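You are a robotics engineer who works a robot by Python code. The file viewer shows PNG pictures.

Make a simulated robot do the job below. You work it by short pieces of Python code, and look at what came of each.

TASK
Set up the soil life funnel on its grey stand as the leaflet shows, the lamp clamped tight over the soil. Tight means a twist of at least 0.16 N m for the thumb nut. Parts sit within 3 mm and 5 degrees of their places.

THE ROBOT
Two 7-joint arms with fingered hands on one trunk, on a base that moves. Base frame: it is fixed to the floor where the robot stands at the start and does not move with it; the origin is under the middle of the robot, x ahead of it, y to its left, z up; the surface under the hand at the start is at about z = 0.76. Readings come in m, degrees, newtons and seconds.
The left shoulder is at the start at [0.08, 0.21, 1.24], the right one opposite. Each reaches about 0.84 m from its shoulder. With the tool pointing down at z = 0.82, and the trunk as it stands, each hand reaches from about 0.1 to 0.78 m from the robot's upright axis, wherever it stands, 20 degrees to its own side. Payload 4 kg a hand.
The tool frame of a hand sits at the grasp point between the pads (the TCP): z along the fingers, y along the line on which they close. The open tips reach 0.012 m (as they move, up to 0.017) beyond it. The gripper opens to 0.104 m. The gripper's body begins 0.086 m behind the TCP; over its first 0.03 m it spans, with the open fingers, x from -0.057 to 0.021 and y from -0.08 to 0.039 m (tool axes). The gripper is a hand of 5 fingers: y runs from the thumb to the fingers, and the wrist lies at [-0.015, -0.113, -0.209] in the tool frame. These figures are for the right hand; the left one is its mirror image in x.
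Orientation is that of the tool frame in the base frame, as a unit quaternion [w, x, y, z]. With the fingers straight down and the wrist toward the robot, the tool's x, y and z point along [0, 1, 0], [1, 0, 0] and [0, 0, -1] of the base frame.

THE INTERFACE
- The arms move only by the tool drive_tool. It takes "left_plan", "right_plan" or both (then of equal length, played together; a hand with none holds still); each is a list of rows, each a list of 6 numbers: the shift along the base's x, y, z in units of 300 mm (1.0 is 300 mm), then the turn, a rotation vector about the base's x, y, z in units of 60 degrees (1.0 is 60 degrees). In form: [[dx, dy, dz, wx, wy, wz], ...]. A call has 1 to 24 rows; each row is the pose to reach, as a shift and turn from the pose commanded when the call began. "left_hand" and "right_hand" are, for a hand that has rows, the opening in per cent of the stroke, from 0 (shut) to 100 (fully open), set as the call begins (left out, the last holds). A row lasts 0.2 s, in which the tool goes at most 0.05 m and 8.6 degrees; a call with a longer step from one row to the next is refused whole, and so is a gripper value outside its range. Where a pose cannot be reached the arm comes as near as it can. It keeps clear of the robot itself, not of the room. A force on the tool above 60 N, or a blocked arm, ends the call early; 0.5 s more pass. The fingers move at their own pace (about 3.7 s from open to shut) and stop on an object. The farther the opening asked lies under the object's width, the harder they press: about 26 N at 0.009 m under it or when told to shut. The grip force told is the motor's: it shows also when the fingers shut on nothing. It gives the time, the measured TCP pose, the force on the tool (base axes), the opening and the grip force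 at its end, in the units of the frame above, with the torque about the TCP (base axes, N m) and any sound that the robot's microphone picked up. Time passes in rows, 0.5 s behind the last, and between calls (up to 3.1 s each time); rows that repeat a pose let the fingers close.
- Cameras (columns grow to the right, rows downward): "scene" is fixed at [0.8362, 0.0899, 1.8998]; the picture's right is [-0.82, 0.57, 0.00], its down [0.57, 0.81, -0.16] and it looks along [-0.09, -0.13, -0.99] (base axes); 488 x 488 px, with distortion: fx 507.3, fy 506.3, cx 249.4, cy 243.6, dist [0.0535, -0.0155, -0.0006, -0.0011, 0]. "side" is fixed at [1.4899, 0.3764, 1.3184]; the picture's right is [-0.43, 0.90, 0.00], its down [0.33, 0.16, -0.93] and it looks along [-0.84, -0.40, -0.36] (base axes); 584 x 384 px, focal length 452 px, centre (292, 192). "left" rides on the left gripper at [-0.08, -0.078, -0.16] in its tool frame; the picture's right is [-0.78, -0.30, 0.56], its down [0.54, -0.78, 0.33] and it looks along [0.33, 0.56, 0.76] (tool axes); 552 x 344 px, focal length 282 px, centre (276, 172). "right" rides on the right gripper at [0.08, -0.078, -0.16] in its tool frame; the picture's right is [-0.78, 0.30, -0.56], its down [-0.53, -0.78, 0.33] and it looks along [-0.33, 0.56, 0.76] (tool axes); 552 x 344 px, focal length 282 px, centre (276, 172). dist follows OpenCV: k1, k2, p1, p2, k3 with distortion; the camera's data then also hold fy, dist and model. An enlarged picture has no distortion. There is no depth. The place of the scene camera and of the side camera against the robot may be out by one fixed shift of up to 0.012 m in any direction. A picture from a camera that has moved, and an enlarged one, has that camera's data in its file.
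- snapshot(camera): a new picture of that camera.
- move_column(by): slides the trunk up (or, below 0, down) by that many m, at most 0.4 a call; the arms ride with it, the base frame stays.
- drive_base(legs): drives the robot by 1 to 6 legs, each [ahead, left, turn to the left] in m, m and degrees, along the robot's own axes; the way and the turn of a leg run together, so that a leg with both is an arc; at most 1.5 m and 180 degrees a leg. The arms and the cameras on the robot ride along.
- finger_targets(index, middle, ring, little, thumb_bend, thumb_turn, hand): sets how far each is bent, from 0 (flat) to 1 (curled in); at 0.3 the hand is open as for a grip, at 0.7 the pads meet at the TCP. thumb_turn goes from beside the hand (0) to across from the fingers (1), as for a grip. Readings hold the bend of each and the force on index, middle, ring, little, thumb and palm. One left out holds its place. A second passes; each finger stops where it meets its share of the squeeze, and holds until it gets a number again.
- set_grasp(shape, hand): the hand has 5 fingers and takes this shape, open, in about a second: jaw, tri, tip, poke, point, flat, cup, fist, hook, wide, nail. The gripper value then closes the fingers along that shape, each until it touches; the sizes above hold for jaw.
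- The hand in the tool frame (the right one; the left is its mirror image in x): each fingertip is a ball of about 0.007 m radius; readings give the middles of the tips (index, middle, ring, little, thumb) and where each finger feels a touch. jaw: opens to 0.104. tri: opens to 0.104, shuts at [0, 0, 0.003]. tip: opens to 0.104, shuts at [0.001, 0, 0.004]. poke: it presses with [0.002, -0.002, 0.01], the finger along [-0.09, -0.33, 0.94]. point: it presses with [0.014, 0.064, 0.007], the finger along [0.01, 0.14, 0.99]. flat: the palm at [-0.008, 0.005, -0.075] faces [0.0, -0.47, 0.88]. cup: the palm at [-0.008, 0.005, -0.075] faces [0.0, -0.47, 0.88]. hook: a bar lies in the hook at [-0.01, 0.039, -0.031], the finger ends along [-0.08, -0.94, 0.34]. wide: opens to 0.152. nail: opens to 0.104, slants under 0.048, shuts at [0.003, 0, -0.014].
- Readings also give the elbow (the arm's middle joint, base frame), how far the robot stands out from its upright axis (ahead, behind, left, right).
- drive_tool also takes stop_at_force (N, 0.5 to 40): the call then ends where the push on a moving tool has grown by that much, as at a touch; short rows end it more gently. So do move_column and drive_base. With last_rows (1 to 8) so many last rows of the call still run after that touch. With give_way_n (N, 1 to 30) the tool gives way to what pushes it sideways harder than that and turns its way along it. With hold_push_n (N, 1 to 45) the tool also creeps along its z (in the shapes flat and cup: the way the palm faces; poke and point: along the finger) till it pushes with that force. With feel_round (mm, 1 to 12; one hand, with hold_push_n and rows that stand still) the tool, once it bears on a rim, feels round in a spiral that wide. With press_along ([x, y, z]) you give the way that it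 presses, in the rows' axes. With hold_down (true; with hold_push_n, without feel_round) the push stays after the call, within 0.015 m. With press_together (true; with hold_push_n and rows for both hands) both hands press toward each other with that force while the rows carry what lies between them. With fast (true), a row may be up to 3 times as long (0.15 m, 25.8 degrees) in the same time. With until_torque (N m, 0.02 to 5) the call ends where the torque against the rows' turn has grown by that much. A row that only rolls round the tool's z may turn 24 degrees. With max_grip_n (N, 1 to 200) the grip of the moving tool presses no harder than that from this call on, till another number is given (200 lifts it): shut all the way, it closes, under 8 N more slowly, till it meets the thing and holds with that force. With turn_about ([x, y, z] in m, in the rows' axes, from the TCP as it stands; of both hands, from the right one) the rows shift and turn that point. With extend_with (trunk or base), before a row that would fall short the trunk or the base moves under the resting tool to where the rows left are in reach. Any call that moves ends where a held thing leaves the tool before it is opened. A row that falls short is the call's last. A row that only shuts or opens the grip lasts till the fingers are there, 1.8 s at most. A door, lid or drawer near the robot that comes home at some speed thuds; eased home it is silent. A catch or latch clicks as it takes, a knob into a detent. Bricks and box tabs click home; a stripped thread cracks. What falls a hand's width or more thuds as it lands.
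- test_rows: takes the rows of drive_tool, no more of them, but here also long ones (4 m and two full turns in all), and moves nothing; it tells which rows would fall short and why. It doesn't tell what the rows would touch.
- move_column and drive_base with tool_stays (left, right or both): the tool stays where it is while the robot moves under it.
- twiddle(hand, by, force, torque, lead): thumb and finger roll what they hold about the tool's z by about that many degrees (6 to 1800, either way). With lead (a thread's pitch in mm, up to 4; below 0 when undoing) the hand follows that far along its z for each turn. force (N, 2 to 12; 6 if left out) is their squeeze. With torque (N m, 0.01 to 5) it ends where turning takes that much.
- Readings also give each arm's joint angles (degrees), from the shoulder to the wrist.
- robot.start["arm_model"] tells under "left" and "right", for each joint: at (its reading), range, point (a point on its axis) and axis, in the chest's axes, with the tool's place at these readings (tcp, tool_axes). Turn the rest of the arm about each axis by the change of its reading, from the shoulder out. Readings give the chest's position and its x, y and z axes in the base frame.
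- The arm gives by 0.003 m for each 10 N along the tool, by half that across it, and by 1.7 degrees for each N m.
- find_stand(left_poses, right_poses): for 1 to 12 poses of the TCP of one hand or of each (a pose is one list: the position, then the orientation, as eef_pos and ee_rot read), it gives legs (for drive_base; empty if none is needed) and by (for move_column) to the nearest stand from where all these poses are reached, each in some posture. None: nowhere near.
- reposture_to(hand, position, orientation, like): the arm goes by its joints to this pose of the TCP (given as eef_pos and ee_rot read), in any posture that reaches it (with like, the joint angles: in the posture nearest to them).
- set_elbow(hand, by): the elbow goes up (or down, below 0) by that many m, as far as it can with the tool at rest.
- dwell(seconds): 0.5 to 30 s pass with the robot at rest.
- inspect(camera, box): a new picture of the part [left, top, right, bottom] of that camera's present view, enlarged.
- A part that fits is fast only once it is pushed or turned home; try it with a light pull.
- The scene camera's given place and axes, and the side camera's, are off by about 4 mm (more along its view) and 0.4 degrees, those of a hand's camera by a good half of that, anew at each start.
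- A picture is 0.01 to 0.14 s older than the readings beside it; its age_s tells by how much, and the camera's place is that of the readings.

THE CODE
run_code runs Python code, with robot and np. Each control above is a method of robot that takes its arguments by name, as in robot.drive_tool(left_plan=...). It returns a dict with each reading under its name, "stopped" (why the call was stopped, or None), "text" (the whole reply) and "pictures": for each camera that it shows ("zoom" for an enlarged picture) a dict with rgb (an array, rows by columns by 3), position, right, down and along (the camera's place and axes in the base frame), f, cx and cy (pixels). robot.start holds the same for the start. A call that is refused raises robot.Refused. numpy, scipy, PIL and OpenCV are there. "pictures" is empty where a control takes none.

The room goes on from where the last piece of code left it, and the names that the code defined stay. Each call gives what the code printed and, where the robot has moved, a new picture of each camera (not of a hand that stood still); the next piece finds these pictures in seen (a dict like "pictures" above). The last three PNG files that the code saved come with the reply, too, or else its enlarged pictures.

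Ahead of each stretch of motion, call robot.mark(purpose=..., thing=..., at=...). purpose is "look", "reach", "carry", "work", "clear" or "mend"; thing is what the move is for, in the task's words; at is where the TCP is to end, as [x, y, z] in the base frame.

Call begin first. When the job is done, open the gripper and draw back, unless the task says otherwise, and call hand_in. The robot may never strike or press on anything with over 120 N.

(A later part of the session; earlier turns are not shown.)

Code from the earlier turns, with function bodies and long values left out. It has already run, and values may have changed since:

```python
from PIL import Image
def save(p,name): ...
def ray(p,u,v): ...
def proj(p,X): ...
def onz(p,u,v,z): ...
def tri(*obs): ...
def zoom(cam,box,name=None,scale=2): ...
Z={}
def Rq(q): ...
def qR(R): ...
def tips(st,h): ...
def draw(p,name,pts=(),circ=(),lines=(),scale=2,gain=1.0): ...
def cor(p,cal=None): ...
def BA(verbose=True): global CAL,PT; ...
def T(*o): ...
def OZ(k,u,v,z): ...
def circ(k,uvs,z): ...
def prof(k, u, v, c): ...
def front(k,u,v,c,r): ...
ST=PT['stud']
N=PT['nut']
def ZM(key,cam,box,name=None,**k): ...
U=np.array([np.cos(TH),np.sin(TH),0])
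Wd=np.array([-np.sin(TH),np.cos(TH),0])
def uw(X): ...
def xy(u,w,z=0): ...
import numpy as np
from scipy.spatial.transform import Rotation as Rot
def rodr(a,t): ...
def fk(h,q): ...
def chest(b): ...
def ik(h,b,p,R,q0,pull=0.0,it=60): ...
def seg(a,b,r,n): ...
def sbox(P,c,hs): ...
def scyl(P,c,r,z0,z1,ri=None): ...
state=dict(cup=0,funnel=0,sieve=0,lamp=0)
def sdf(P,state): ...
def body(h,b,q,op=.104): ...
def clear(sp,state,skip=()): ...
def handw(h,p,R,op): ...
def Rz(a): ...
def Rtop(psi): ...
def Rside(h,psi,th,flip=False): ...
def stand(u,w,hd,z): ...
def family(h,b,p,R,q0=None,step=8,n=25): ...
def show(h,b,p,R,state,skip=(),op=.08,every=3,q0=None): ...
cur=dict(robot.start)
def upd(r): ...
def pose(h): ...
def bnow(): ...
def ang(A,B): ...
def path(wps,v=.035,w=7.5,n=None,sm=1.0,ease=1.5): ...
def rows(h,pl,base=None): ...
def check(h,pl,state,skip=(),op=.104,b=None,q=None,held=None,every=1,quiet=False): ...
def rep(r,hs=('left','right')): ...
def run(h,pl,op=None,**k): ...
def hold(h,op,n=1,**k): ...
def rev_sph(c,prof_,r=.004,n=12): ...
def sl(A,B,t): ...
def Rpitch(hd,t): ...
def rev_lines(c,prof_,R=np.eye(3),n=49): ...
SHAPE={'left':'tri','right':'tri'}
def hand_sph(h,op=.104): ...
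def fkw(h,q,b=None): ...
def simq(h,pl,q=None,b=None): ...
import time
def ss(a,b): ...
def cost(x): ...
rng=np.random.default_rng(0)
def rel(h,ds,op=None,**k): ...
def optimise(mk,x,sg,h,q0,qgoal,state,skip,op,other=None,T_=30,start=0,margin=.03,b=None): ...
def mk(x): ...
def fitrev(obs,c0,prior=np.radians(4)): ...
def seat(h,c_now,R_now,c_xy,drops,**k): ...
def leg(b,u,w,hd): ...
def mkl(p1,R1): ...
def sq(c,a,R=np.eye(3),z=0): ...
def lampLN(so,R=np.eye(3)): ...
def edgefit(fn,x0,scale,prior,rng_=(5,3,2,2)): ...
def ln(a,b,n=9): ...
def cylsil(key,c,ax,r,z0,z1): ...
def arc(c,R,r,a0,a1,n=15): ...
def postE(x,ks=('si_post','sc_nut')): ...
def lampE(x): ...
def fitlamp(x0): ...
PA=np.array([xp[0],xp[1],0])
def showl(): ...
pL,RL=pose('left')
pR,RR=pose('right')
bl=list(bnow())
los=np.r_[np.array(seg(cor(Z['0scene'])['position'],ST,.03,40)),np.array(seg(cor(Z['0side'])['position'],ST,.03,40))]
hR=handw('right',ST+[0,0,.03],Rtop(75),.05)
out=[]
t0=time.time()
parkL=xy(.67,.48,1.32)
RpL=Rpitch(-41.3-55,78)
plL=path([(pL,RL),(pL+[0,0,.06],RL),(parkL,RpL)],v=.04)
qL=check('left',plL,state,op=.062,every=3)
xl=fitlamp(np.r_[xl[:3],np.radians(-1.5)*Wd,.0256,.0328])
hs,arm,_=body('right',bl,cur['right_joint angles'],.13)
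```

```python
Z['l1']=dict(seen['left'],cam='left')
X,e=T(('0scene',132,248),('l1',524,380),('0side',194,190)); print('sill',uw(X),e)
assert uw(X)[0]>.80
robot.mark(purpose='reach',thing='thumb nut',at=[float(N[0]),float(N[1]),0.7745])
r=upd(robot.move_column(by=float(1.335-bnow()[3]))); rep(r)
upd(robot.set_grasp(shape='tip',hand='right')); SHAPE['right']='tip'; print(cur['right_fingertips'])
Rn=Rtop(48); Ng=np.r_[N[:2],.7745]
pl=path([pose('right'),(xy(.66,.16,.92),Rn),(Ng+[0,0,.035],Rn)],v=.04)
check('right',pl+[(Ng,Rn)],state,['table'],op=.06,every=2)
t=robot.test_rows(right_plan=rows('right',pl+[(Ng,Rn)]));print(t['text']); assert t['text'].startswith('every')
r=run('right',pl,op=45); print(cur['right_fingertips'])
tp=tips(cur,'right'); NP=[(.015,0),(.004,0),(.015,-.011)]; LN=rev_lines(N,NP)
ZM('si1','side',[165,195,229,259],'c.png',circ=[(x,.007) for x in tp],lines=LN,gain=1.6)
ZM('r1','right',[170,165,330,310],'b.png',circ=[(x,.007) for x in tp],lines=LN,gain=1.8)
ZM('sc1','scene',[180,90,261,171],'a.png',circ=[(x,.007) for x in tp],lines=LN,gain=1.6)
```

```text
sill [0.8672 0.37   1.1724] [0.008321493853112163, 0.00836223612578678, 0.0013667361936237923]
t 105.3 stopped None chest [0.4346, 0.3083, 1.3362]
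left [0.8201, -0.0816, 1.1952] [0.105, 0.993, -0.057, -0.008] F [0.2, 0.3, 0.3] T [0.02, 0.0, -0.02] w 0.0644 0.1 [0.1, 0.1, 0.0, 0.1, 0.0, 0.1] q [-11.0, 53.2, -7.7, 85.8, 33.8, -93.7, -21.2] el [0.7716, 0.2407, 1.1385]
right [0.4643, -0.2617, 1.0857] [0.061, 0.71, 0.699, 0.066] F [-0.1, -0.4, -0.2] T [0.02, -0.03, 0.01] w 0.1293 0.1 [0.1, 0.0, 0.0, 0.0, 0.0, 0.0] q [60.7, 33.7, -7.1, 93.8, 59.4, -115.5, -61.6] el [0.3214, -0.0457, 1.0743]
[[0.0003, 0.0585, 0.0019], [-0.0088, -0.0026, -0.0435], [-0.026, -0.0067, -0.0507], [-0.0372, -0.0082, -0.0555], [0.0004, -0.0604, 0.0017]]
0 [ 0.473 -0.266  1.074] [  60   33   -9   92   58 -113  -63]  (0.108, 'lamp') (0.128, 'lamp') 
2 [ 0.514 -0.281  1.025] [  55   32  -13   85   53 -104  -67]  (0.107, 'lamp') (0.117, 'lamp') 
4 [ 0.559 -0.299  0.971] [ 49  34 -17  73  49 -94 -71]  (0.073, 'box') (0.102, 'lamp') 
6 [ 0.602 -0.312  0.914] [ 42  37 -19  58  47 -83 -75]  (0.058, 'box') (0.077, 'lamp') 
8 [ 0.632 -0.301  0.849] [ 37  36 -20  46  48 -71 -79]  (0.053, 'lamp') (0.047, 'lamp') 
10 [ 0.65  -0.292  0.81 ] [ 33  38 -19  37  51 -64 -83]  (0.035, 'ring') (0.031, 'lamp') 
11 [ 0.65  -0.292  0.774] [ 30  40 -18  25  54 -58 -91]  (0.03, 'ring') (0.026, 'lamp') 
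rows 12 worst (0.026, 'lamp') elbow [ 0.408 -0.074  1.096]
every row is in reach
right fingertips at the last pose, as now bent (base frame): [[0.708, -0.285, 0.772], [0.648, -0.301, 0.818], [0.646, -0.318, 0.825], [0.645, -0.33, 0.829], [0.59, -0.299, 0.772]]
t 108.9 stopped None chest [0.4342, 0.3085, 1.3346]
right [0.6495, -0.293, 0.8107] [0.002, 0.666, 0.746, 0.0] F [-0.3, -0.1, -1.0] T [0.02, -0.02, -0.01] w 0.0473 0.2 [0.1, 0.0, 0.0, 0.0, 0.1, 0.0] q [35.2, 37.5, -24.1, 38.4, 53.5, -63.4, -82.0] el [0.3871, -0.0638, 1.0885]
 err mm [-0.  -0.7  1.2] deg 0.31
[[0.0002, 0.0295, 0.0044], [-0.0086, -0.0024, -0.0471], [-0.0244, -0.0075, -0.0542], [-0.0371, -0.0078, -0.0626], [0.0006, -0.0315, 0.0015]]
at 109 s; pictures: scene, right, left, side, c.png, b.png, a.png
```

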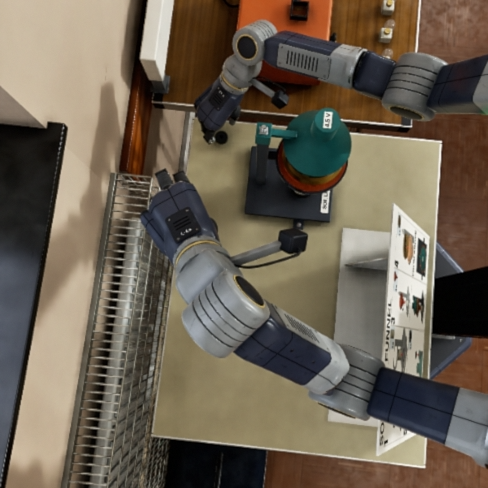

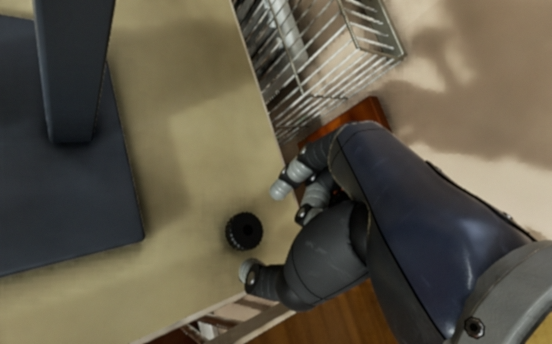

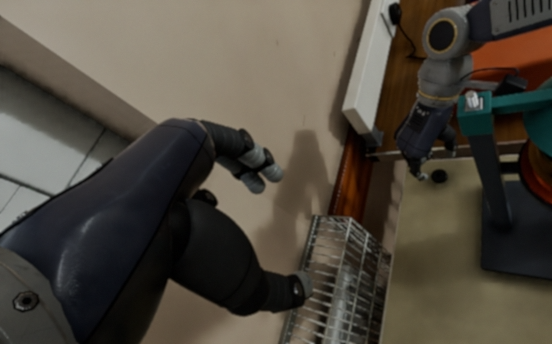

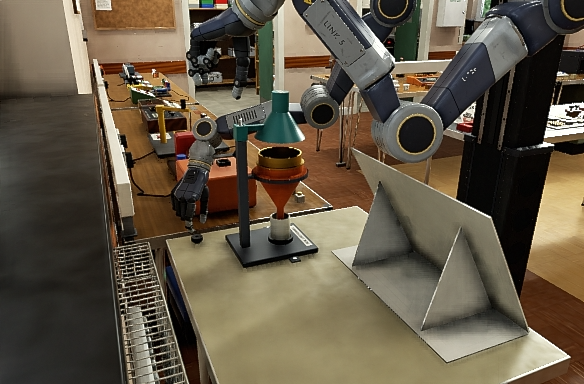

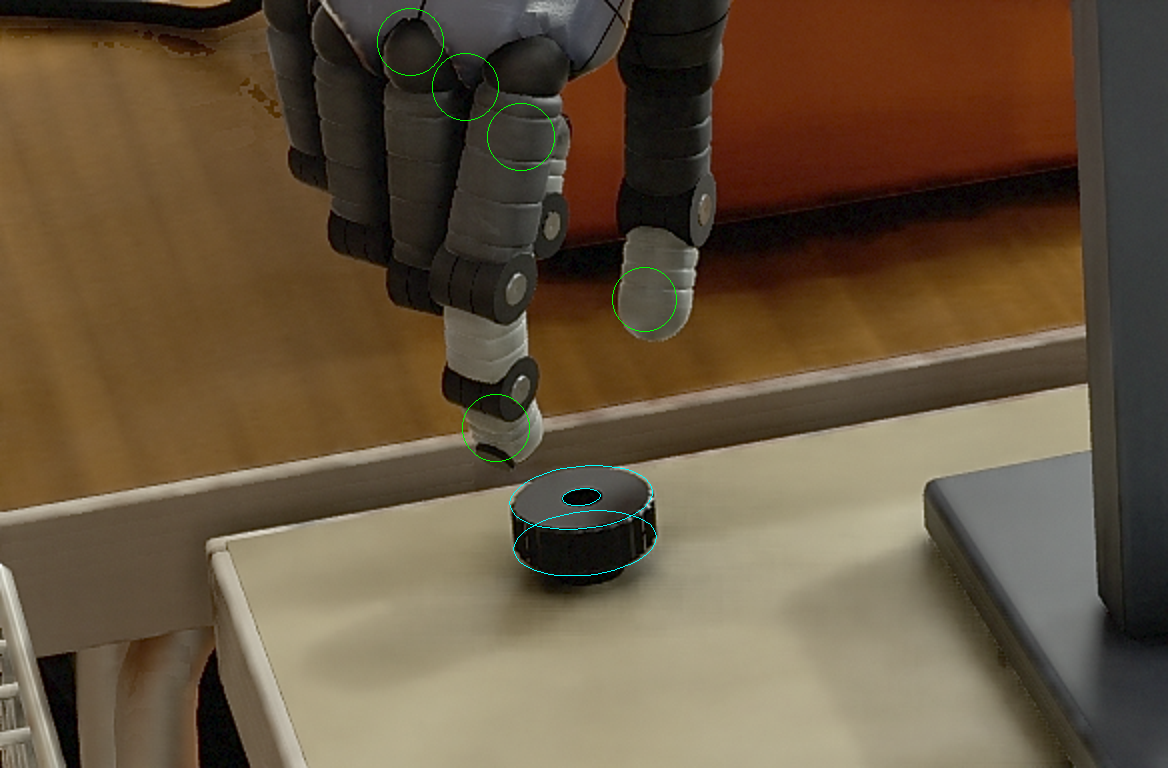

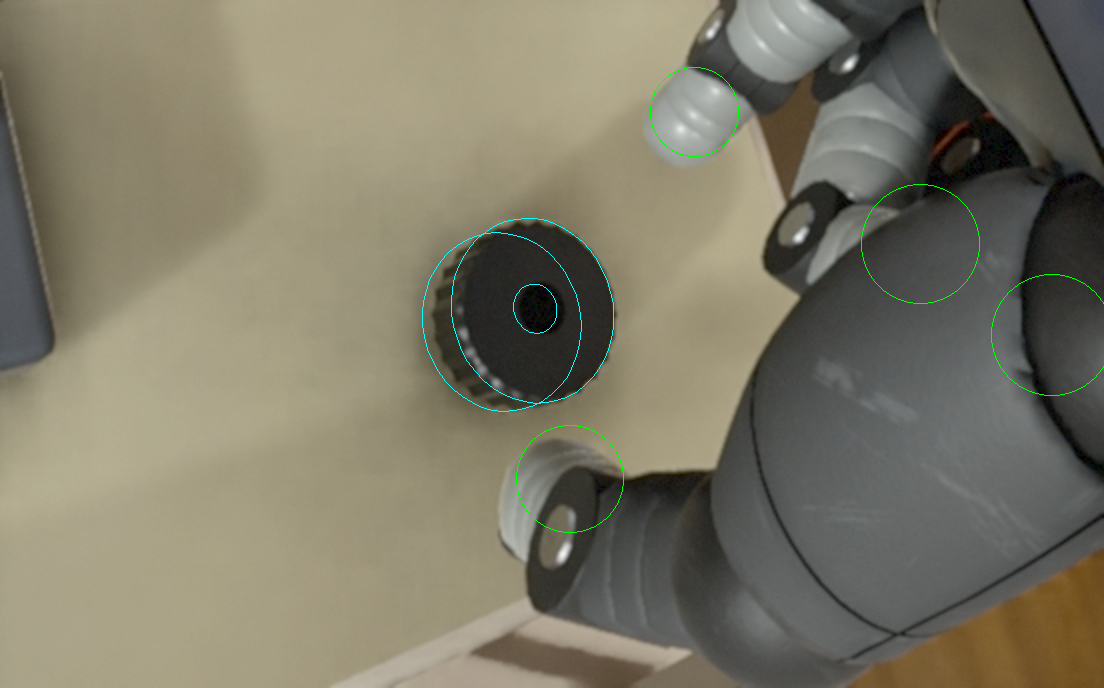

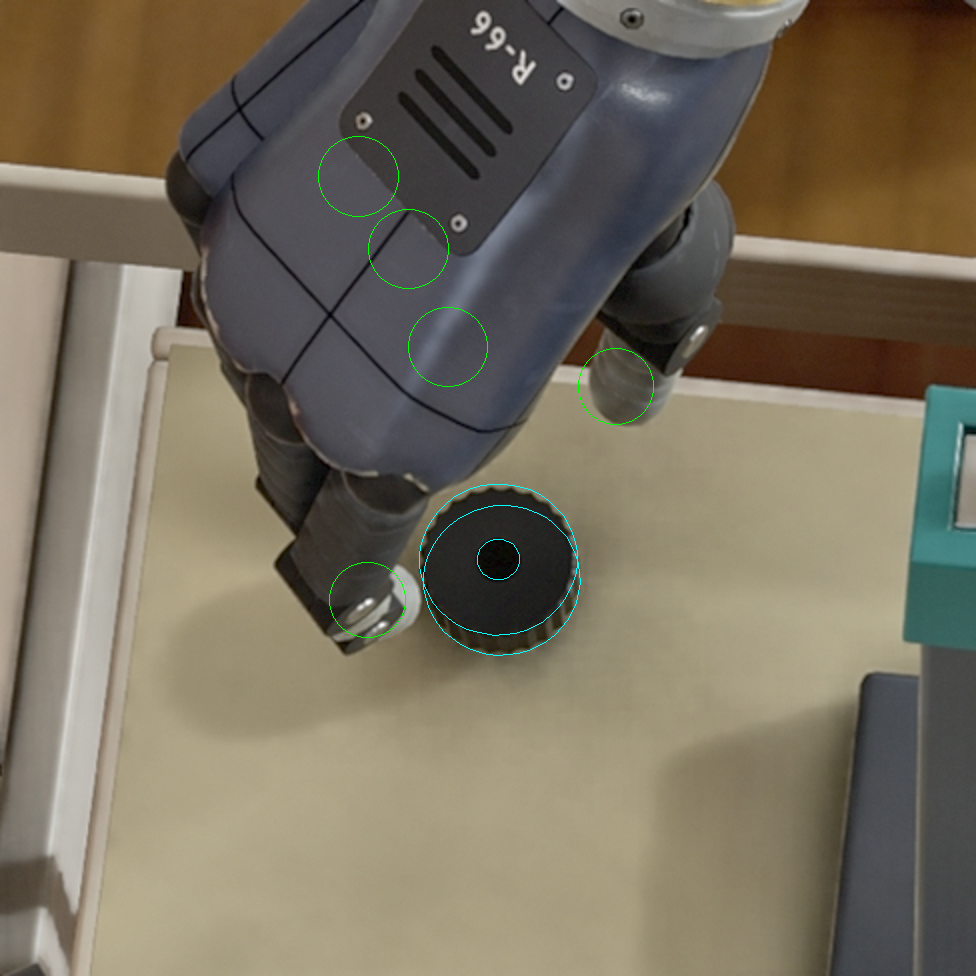

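```python
r=rel('right',[[.0022,-.0013,-z] for z in(.008,.02,.03,.0352)],op=40)
r=hold('right',0,n=2,max_grip_n=8); print(cur.get('right_touch'))
ZM('si1','side',[165,200,229,264],'c.png',lines=LN,gain=1.6)
ZM('r1','right',[190,165,330,300],'b.png',gain=1.8)
ZM('sc1','scene',[180,95,261,176],'a.png',lines=LN,gain=1.6)
```

```text
t 110.5 stopped None chest [0.4344, 0.3084, 1.3346]
right [0.651, -0.293, 0.7734] [0.002, 0.666, 0.746, 0.0] F [-1.4, 0.2, 0.1] T [-0.01, 0.0, 0.01] w 0.0425 0.0 [0.1, 0.0, 0.1, 0.0, 0.1, 0.0] q [31.5, 40.5, -21.8, 25.6, 57.4, -57.3, -89.9] el [0.4033, -0.0717, 1.0951]
 moved mm [  1.5   0.  -37.3]
t 112.4 stopped None chest [0.4343, 0.3084, 1.3346]
right [0.651, -0.293, 0.7735] [0.002, 0.666, 0.746, 0.0] F [0.4, 0.2, -0.6] T [0.04, -0.01, 0.01] w 0.0245 8.4 [6.3, 0.1, 0.0, 0.1, 6.2, 0.1] q [31.5, 40.5, -21.8, 25.6, 57.4, -57.3, -89.9] el [0.4033, -0.0717, 1.0951]
[[0.0002, 0.0166, 0.004], [-0.009, -0.0033, -0.0537], [-0.0249, -0.0072, -0.0619], [-0.0356, -0.0071, -0.0677], [-0.0002, -0.0212, 0.0031]]
[[-0.0001, 0.0128, 0.0036], None, None, None, [0.0001, -0.015, 0.0025]]
at 112 s; pictures: scene, right, side, c.png, b.png, a.png
```

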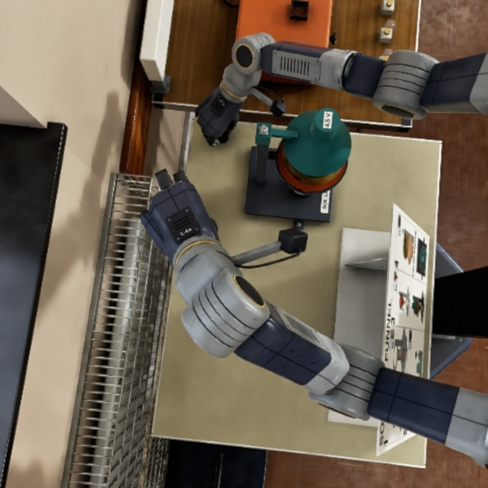

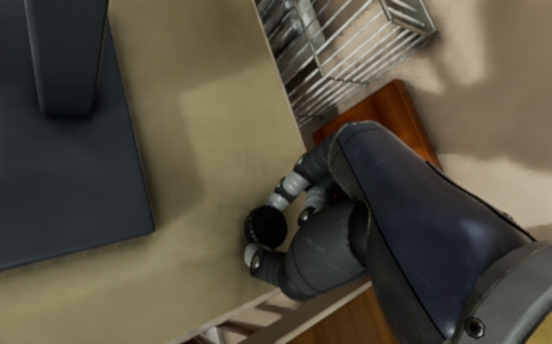

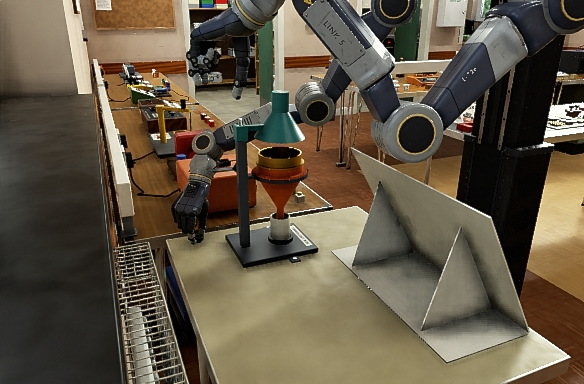

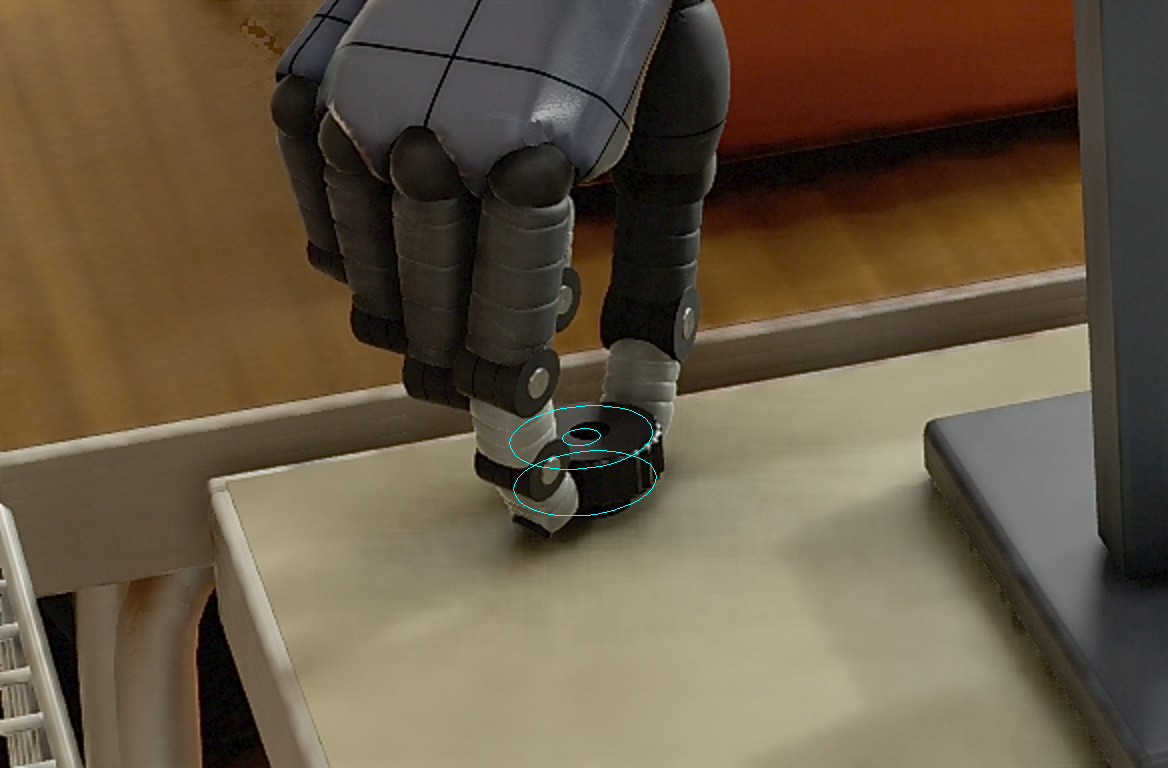

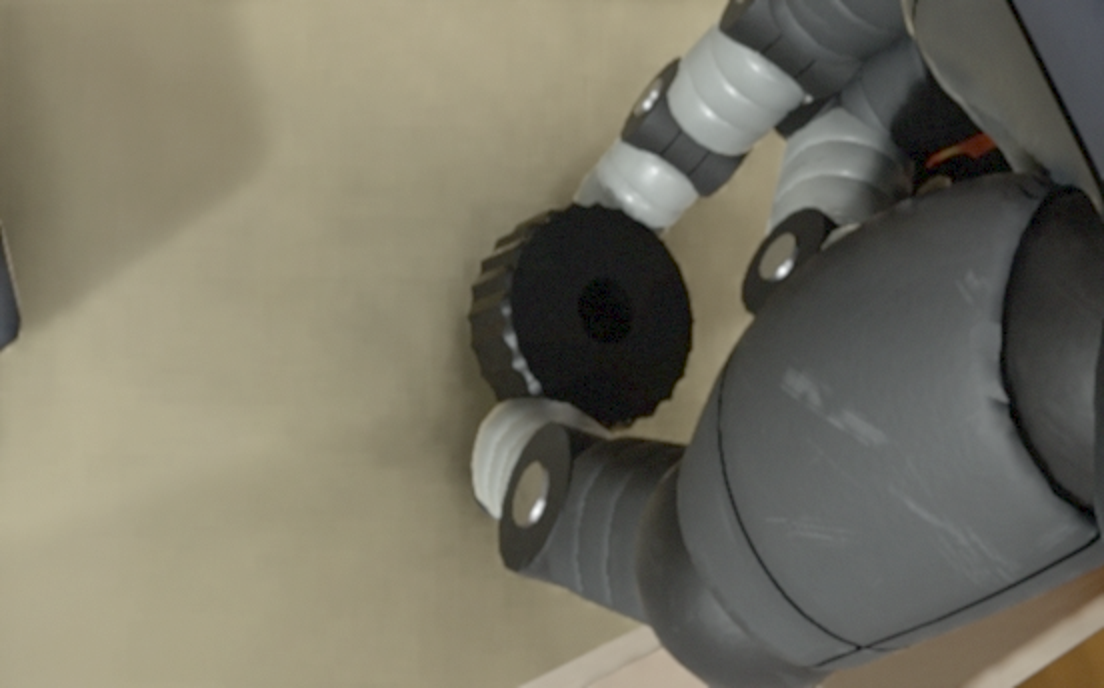

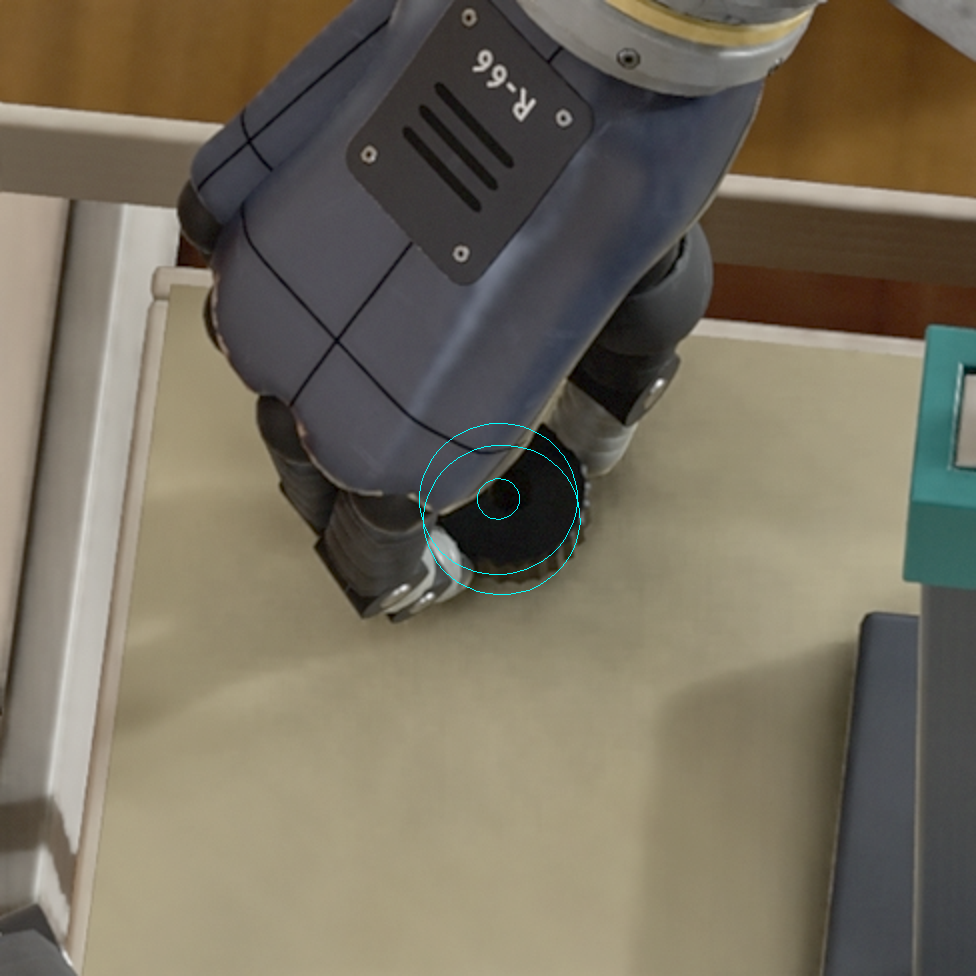

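```python
pN,RN=pose('right'); Rn2=Rz(7)@RN
nut_t=np.array([0,-.002,-.003]); offR=np.array([.0015,-.0012,0])
tg=PA+[0,0,1.093+.0163+.008]+offR-Rn2@nut_t
dz=.10; b=list(bnow()); b[3]+=dz
def mkn(p,R): return path([(p,R),(xy(.665,.215,1.11),R),(tg+[0,0,.025],Rn2),(tg,Rn2)],v=.035,sm=.8,ease=2)
check('right',mkn(pN+[0,0,dz],RN),state,op=.03,b=b,every=2,held=np.array([[0,0,.003,.016]]))
robot.mark(purpose='carry',thing='thumb nut',at=[float(x) for x in tg-[0,0,.01]])
r=upd(robot.move_column(by=dz)); rep(r,['right']); assert r['stopped'] is None and cur['right_gripper_width']>.02
pl=mkn(*pose('right')); t=robot.test_rows(right_plan=rows('right',pl));print(t['text']); assert t['text'].startswith('every')
r=run('right',pl); print(cur['right_fingertips'],cur.get('right_touch'))
p,R=pose('right'); nc=p+R@nut_t-offR; print(nc)
NP=[(.015,0),(.004,0),(.015,-.011),(.009,-.0163)]
LN=rev_lines(nc,NP)+rev_lines(PA+[0,0,1.093],[(.003,0)])
ZM('si1','side',[208,80,272,144],'c.png',lines=LN,gain=1.8)
ZM('r1','right',[200,180,310,290],'b.png',lines=LN,gain=1.8)
ZM('sc1','scene',[225,85,306,166],'a.png',lines=LN,gain=1.8)
```

```text
0 [ 0.651 -0.292  0.885] [ 32  39 -23  29  56 -59 -87]  (0.038, 'lamp') (0.07, 'lamp') (0.105, 'post')
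2 [ 0.648 -0.289  0.94 ] [ 37  36 -25  47  51 -68 -77]  (0.056, 'lamp') (0.077, 'lamp') (0.101, 'post')
4 [ 0.646 -0.284  1.007] [ 40  35 -26  60  48 -78 -68]  (0.075, 'lamp') (0.091, 'lamp') (0.096, 'post')
6 [ 0.643 -0.28   1.074] [ 41  38 -25  70  48 -87 -60]  (0.094, 'post') (0.109, 'lamp') (0.092, 'post')
8 [ 0.641 -0.242  1.119] [ 41  36 -26  82  49 -95 -54]  (0.06, 'post') (0.114, 'lamp') (0.057, 'post')
10 [ 0.64  -0.177  1.134] [  41   30  -28   96   48 -100  -49]  (0.031, 'post') (0.108, 'lamp') (0.021, 'post')
12 [ 0.639 -0.158  1.114] [ 41  25 -29  98  46 -99 -51]  (0.01, 'post') (0.098, 'lamp') (0.001, 'post')
rows 13 worst (0.01, 'post') elbow [ 0.362 -0.015  1.157]
t 114.2 stopped None chest [0.4346, 0.3083, 1.4363]
right [0.6517, -0.2939, 0.8733] [0.002, 0.666, 0.746, 0.0] F [0.2, 0.1, 0.2] T [-0.01, 0.0, 0.03] w 0.0252 8.3 [6.8, 0.1, 0.0, 0.0, 6.7, 0.0] q [31.5, 40.7, -22.6, 25.1, 58.2, -56.9, -90.0] el [0.4045, -0.075, 1.1974]
every row is in reach
right fingertips at the last pose, as now bent (base frame): [[0.655, -0.153, 1.111], [0.639, -0.167, 1.173], [0.641, -0.183, 1.181], [0.643, -0.195, 1.185], [0.619, -0.163, 1.112]]
t 117.2 stopped None chest [0.4348, 0.3074, 1.4341]
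right [0.639, -0.1588, 1.1132] [-0.002, 0.616, 0.788, -0.001] F [-0.4, -0.1, 0.6] T [0.01, -0.02, -0.02] w 0.0237 8.5 [6.0, 0.1, 0.0, 0.0, 6.0, 0.1] q [41.2, 25.7, -29.1, 98.3, 46.6, -99.3, -50.7] el [0.3607, -0.0146, 1.1558]
 err mm [-0.2 -1.2 -1.1] deg 0.68
[[0.0004, 0.0182, 0.0033], [-0.0088, -0.0018, -0.058], [-0.0248, -0.0041, -0.0663], [-0.0367, -0.0054, -0.0694], [0.0013, -0.0199, 0.0034]] [[-0.0003, 0.0127, 0.0031], None, None, None, [0.001, -0.0153, 0.0032]]
[ 0.6356 -0.1581  1.1162]
at 117 s; pictures: scene, right, left, side, c.png, b.png, a.png
```

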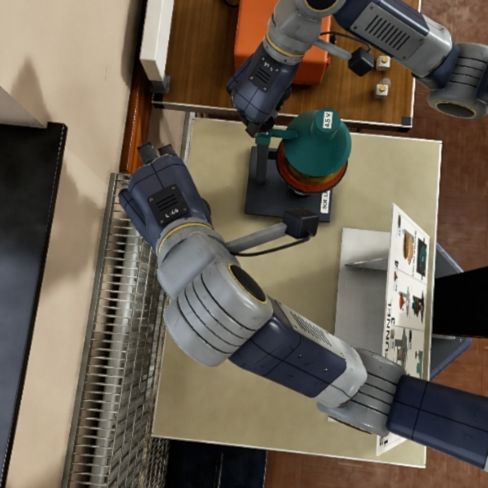

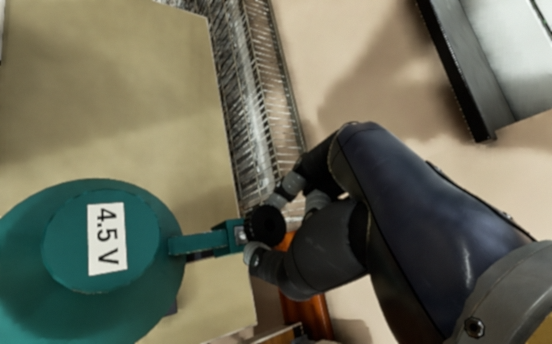

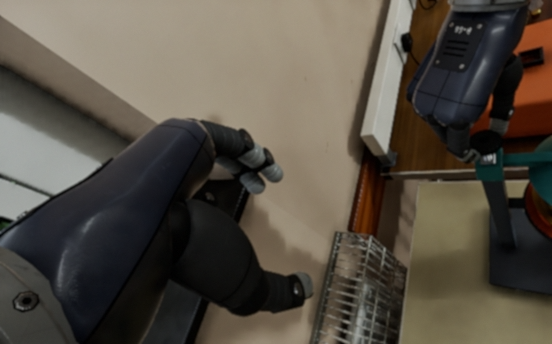

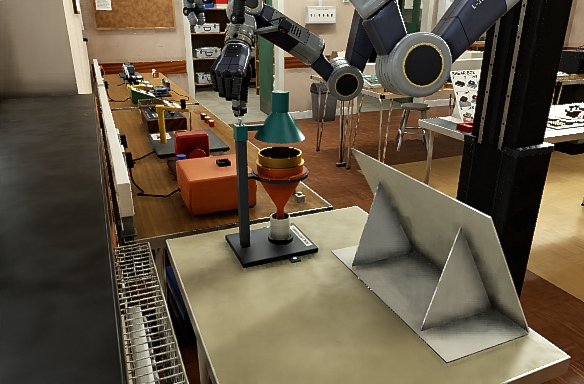

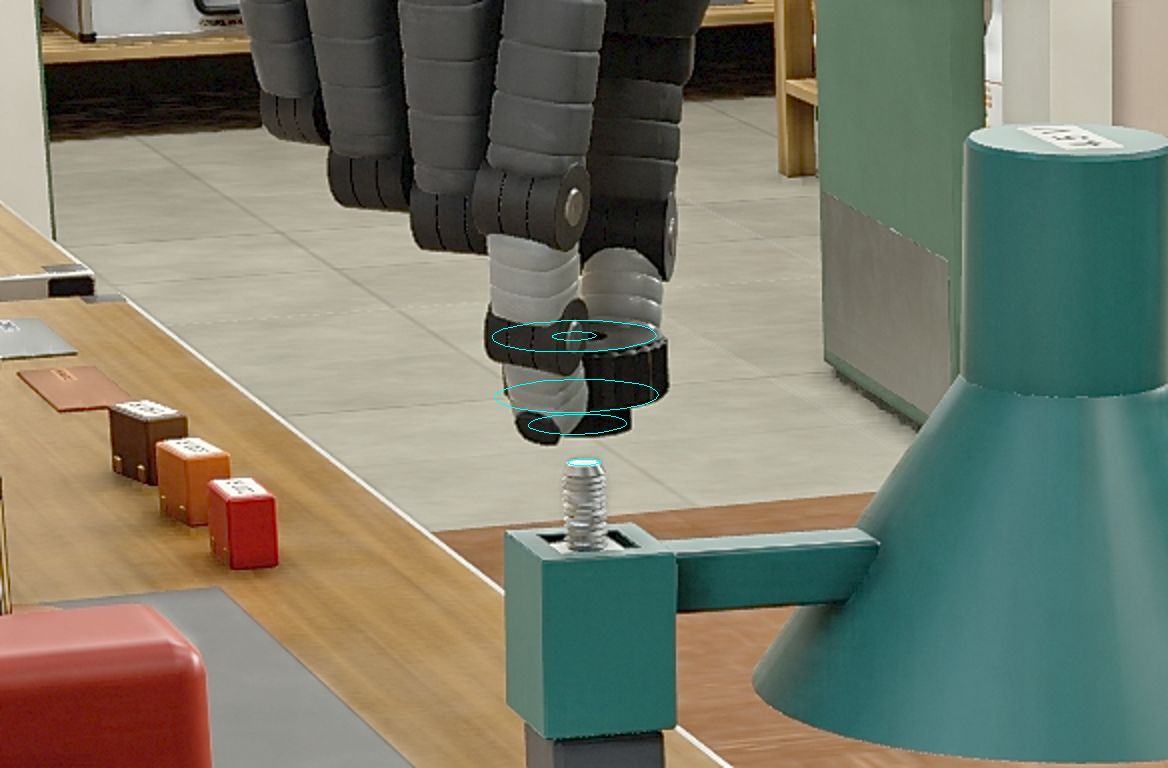

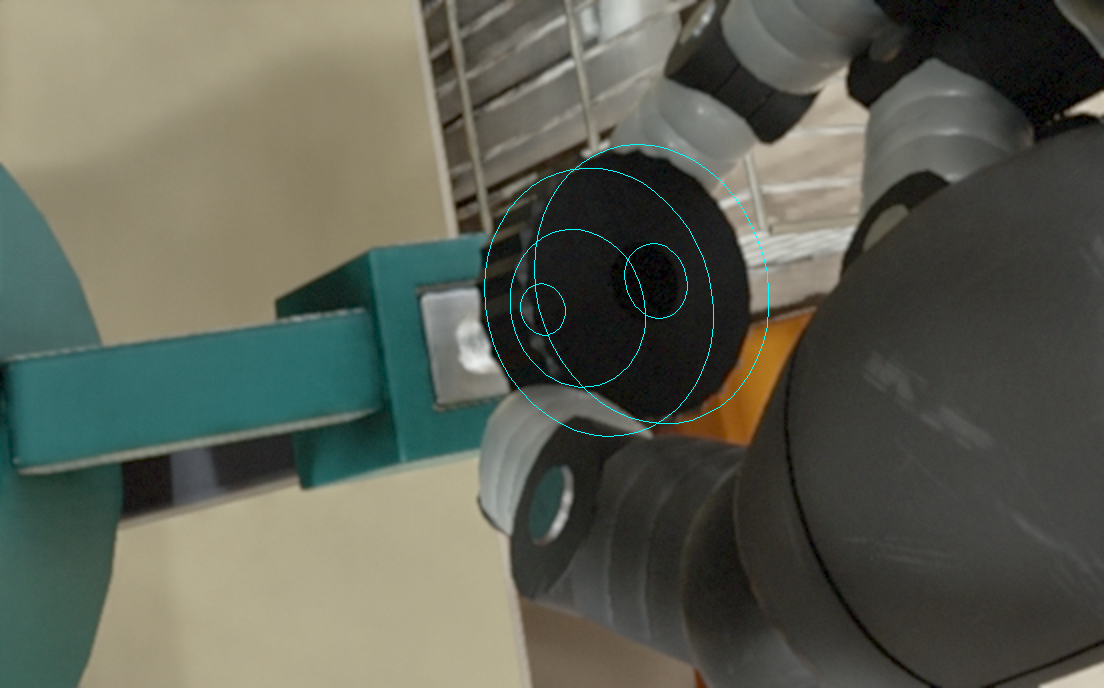

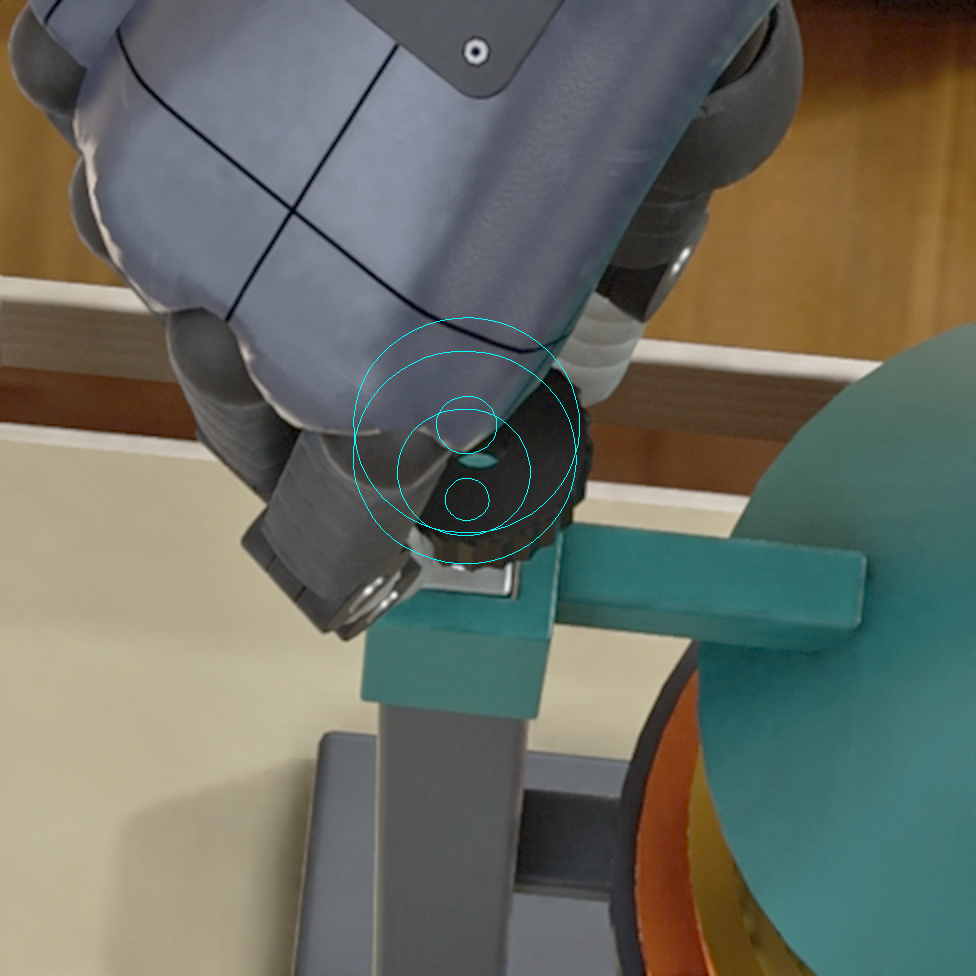

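```python
def nutE(x):
    R=Rot.from_rotvec([x[3],x[4],0]).as_matrix(); c=x[:3]; a=R[:,2]
    E=[('si1',arc(c-x[5]*a,R,.015,85,140,10)),('si1',arc(c-.0163*a,R,x[6],60,140,10)),('si1',arc(c,R,.015,195,240,8)),('si1',arc(c,R,.0147,90,140,8))]
    E+=[cylsil('si1',c,a,.015,-.009,-.002)[0],cylsil('si1',c,a,x[6],-.016,-.0135)[0]]
    E+=[('sc1',arc(c,R,.015,165,225,12)),('sc1',arc(c-x[5]*a,R,.015,75,150,14)),('sc1',arc(c,R,x[7],65,115,6)),('sc1',arc(c-.0163*a,R,x[7],250,295,6))]
    return E
def fitnut(c0):
    x=edgefit(nutE,np.r_[c0,0,0,.0105,.0088,.004],[.001]*3+[.02]*2+[.001]*3,np.array([.004]*3+[.06]*2+[.0004]*3),rng_=(3,2,2))
    R=Rot.from_rotvec([x[3],x[4],0]).as_matrix(); print('top',uw(x[:3]-PA),'bottom',uw(x[:3]-.0163*R[:,2]-PA),'axis',np.degrees(uw(R[:,2]))[:2],x[5:]); return x,R
def crop(key,X,half,lines,gain=2.2,sc=6):
    im=draw(cor(Z[key]),None,lines=lines,scale=sc,gain=gain); u,v=proj(cor(Z[key]),X)*sc; return im.crop((int(u-half),int(v-half),int(u+half),int(v+half)))
def shown(xn,extra=()):
    im=Image.new('RGB',(1800,900))
    for i,k in enumerate(('si1','sc1')): im.paste(crop(k,xn[:3]-[0,0,.012],450,[P for kk,P in nutE(xn) if kk==k]+list(extra)),(900*i,0))
    im.save('a.png')
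xn,Rnut=fitnut(nc-.0016*U+.0018*Wd); shown(xn); print('stud',uw(ST-PA))
ZM('l1','left',[445,110,537,185],'b.png',lines=rev_lines(xn[:3],NP,Rnut)+[sq(PA,.014,z=1.0765)],gain=2.2)
```

```text
med px [0.0, -0.1, 0.0, 0.1, 0.0, -0.0, -1.3, -0.4, 0.0, -0.1]
top [-0.0009  0.0004  1.1157] bottom [-0.0009 -0.0002  1.0994] axis [0.0565 2.2465] [0.0096 0.0081 0.004 ]
stud [0.     0.0003 1.0929]
at 117 s; pictures: a.png, b.png
```

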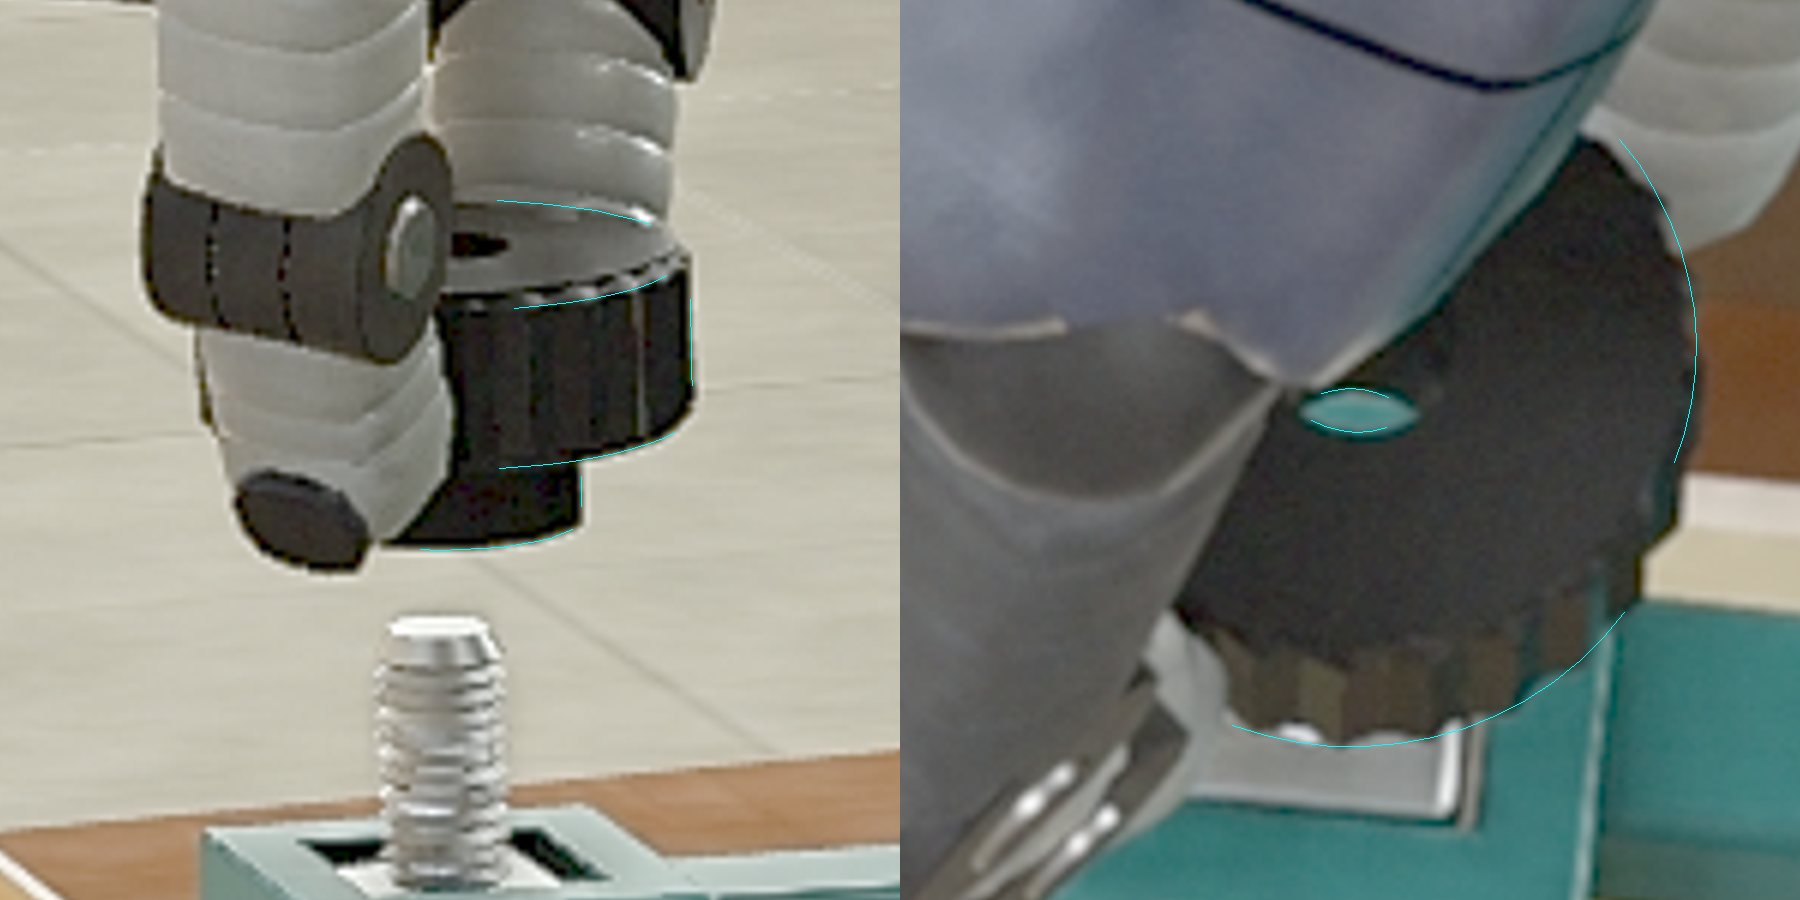

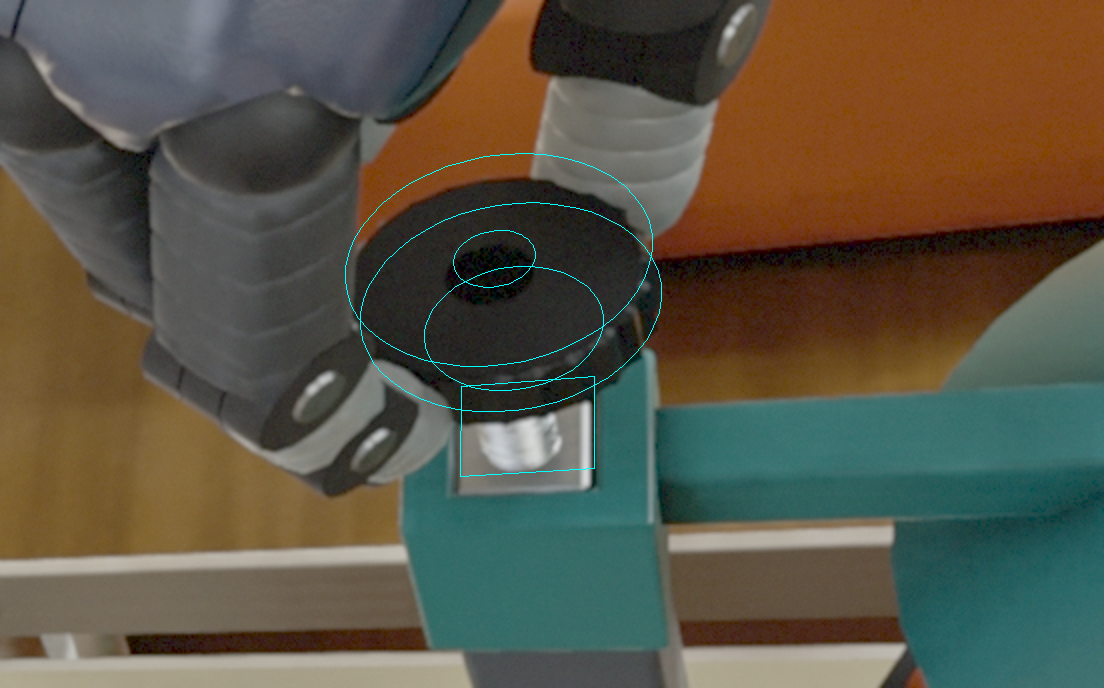

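```python
d=.0008*U+.0003*Wd
r=rel('right',[d-[0,0,z] for z in(.002,.0045,.0065,.008,.009,.010)],stop_at_force=2)
print(cur['right_fingertips'],cur.get('right_touch'))
ZM('si1','side',[208,80,272,144]); ZM('sc1','scene',[225,85,306,166])
xn,Rnut=fitnut(xn[:3]+d-[0,0,.0085]); shown(xn)
ZM('l1','left',[445,110,537,185],'b.png',gain=2.2)
```

```text
t 118.6 stopped None chest [0.4348, 0.3077, 1.4341]
right [0.6389, -0.1587, 1.1052] [-0.002, 0.617, 0.787, -0.001] F [0.0, 0.2, 0.4] T [-0.01, -0.03, 0.01] w 0.0243 7.7 [6.5, 0.0, 0.0, 0.0, 6.5, 0.1] q [41.3, 24.9, -29.2, 97.5, 46.0, -98.2, -51.7] el [0.3614, -0.0098, 1.1552]
 moved mm [-0.1  0.1 -8. ]
[[-0.0002, 0.0173, 0.0044], [-0.0093, -0.002, -0.0585], [-0.0248, -0.0041, -0.0663], [-0.0367, -0.0054, -0.0694], [-0.0005, -0.0206, 0.0032]] [[-0.0001, 0.0125, 0.0038], None, None, None, [-0.0006, -0.0156, 0.0026]]
med px [-0.0, -0.1, 0.5, 0.1, 0.3, 0.0, -0.1, -0.4, -0.6, 0.1]
top [0.0007 0.0004 1.1081] bottom [ 0.0007 -0.0001  1.0918] axis [-0.0192  1.9893] [0.0097 0.008  0.0031]
at 119 s; pictures: scene, right, side, a.png, b.png
```

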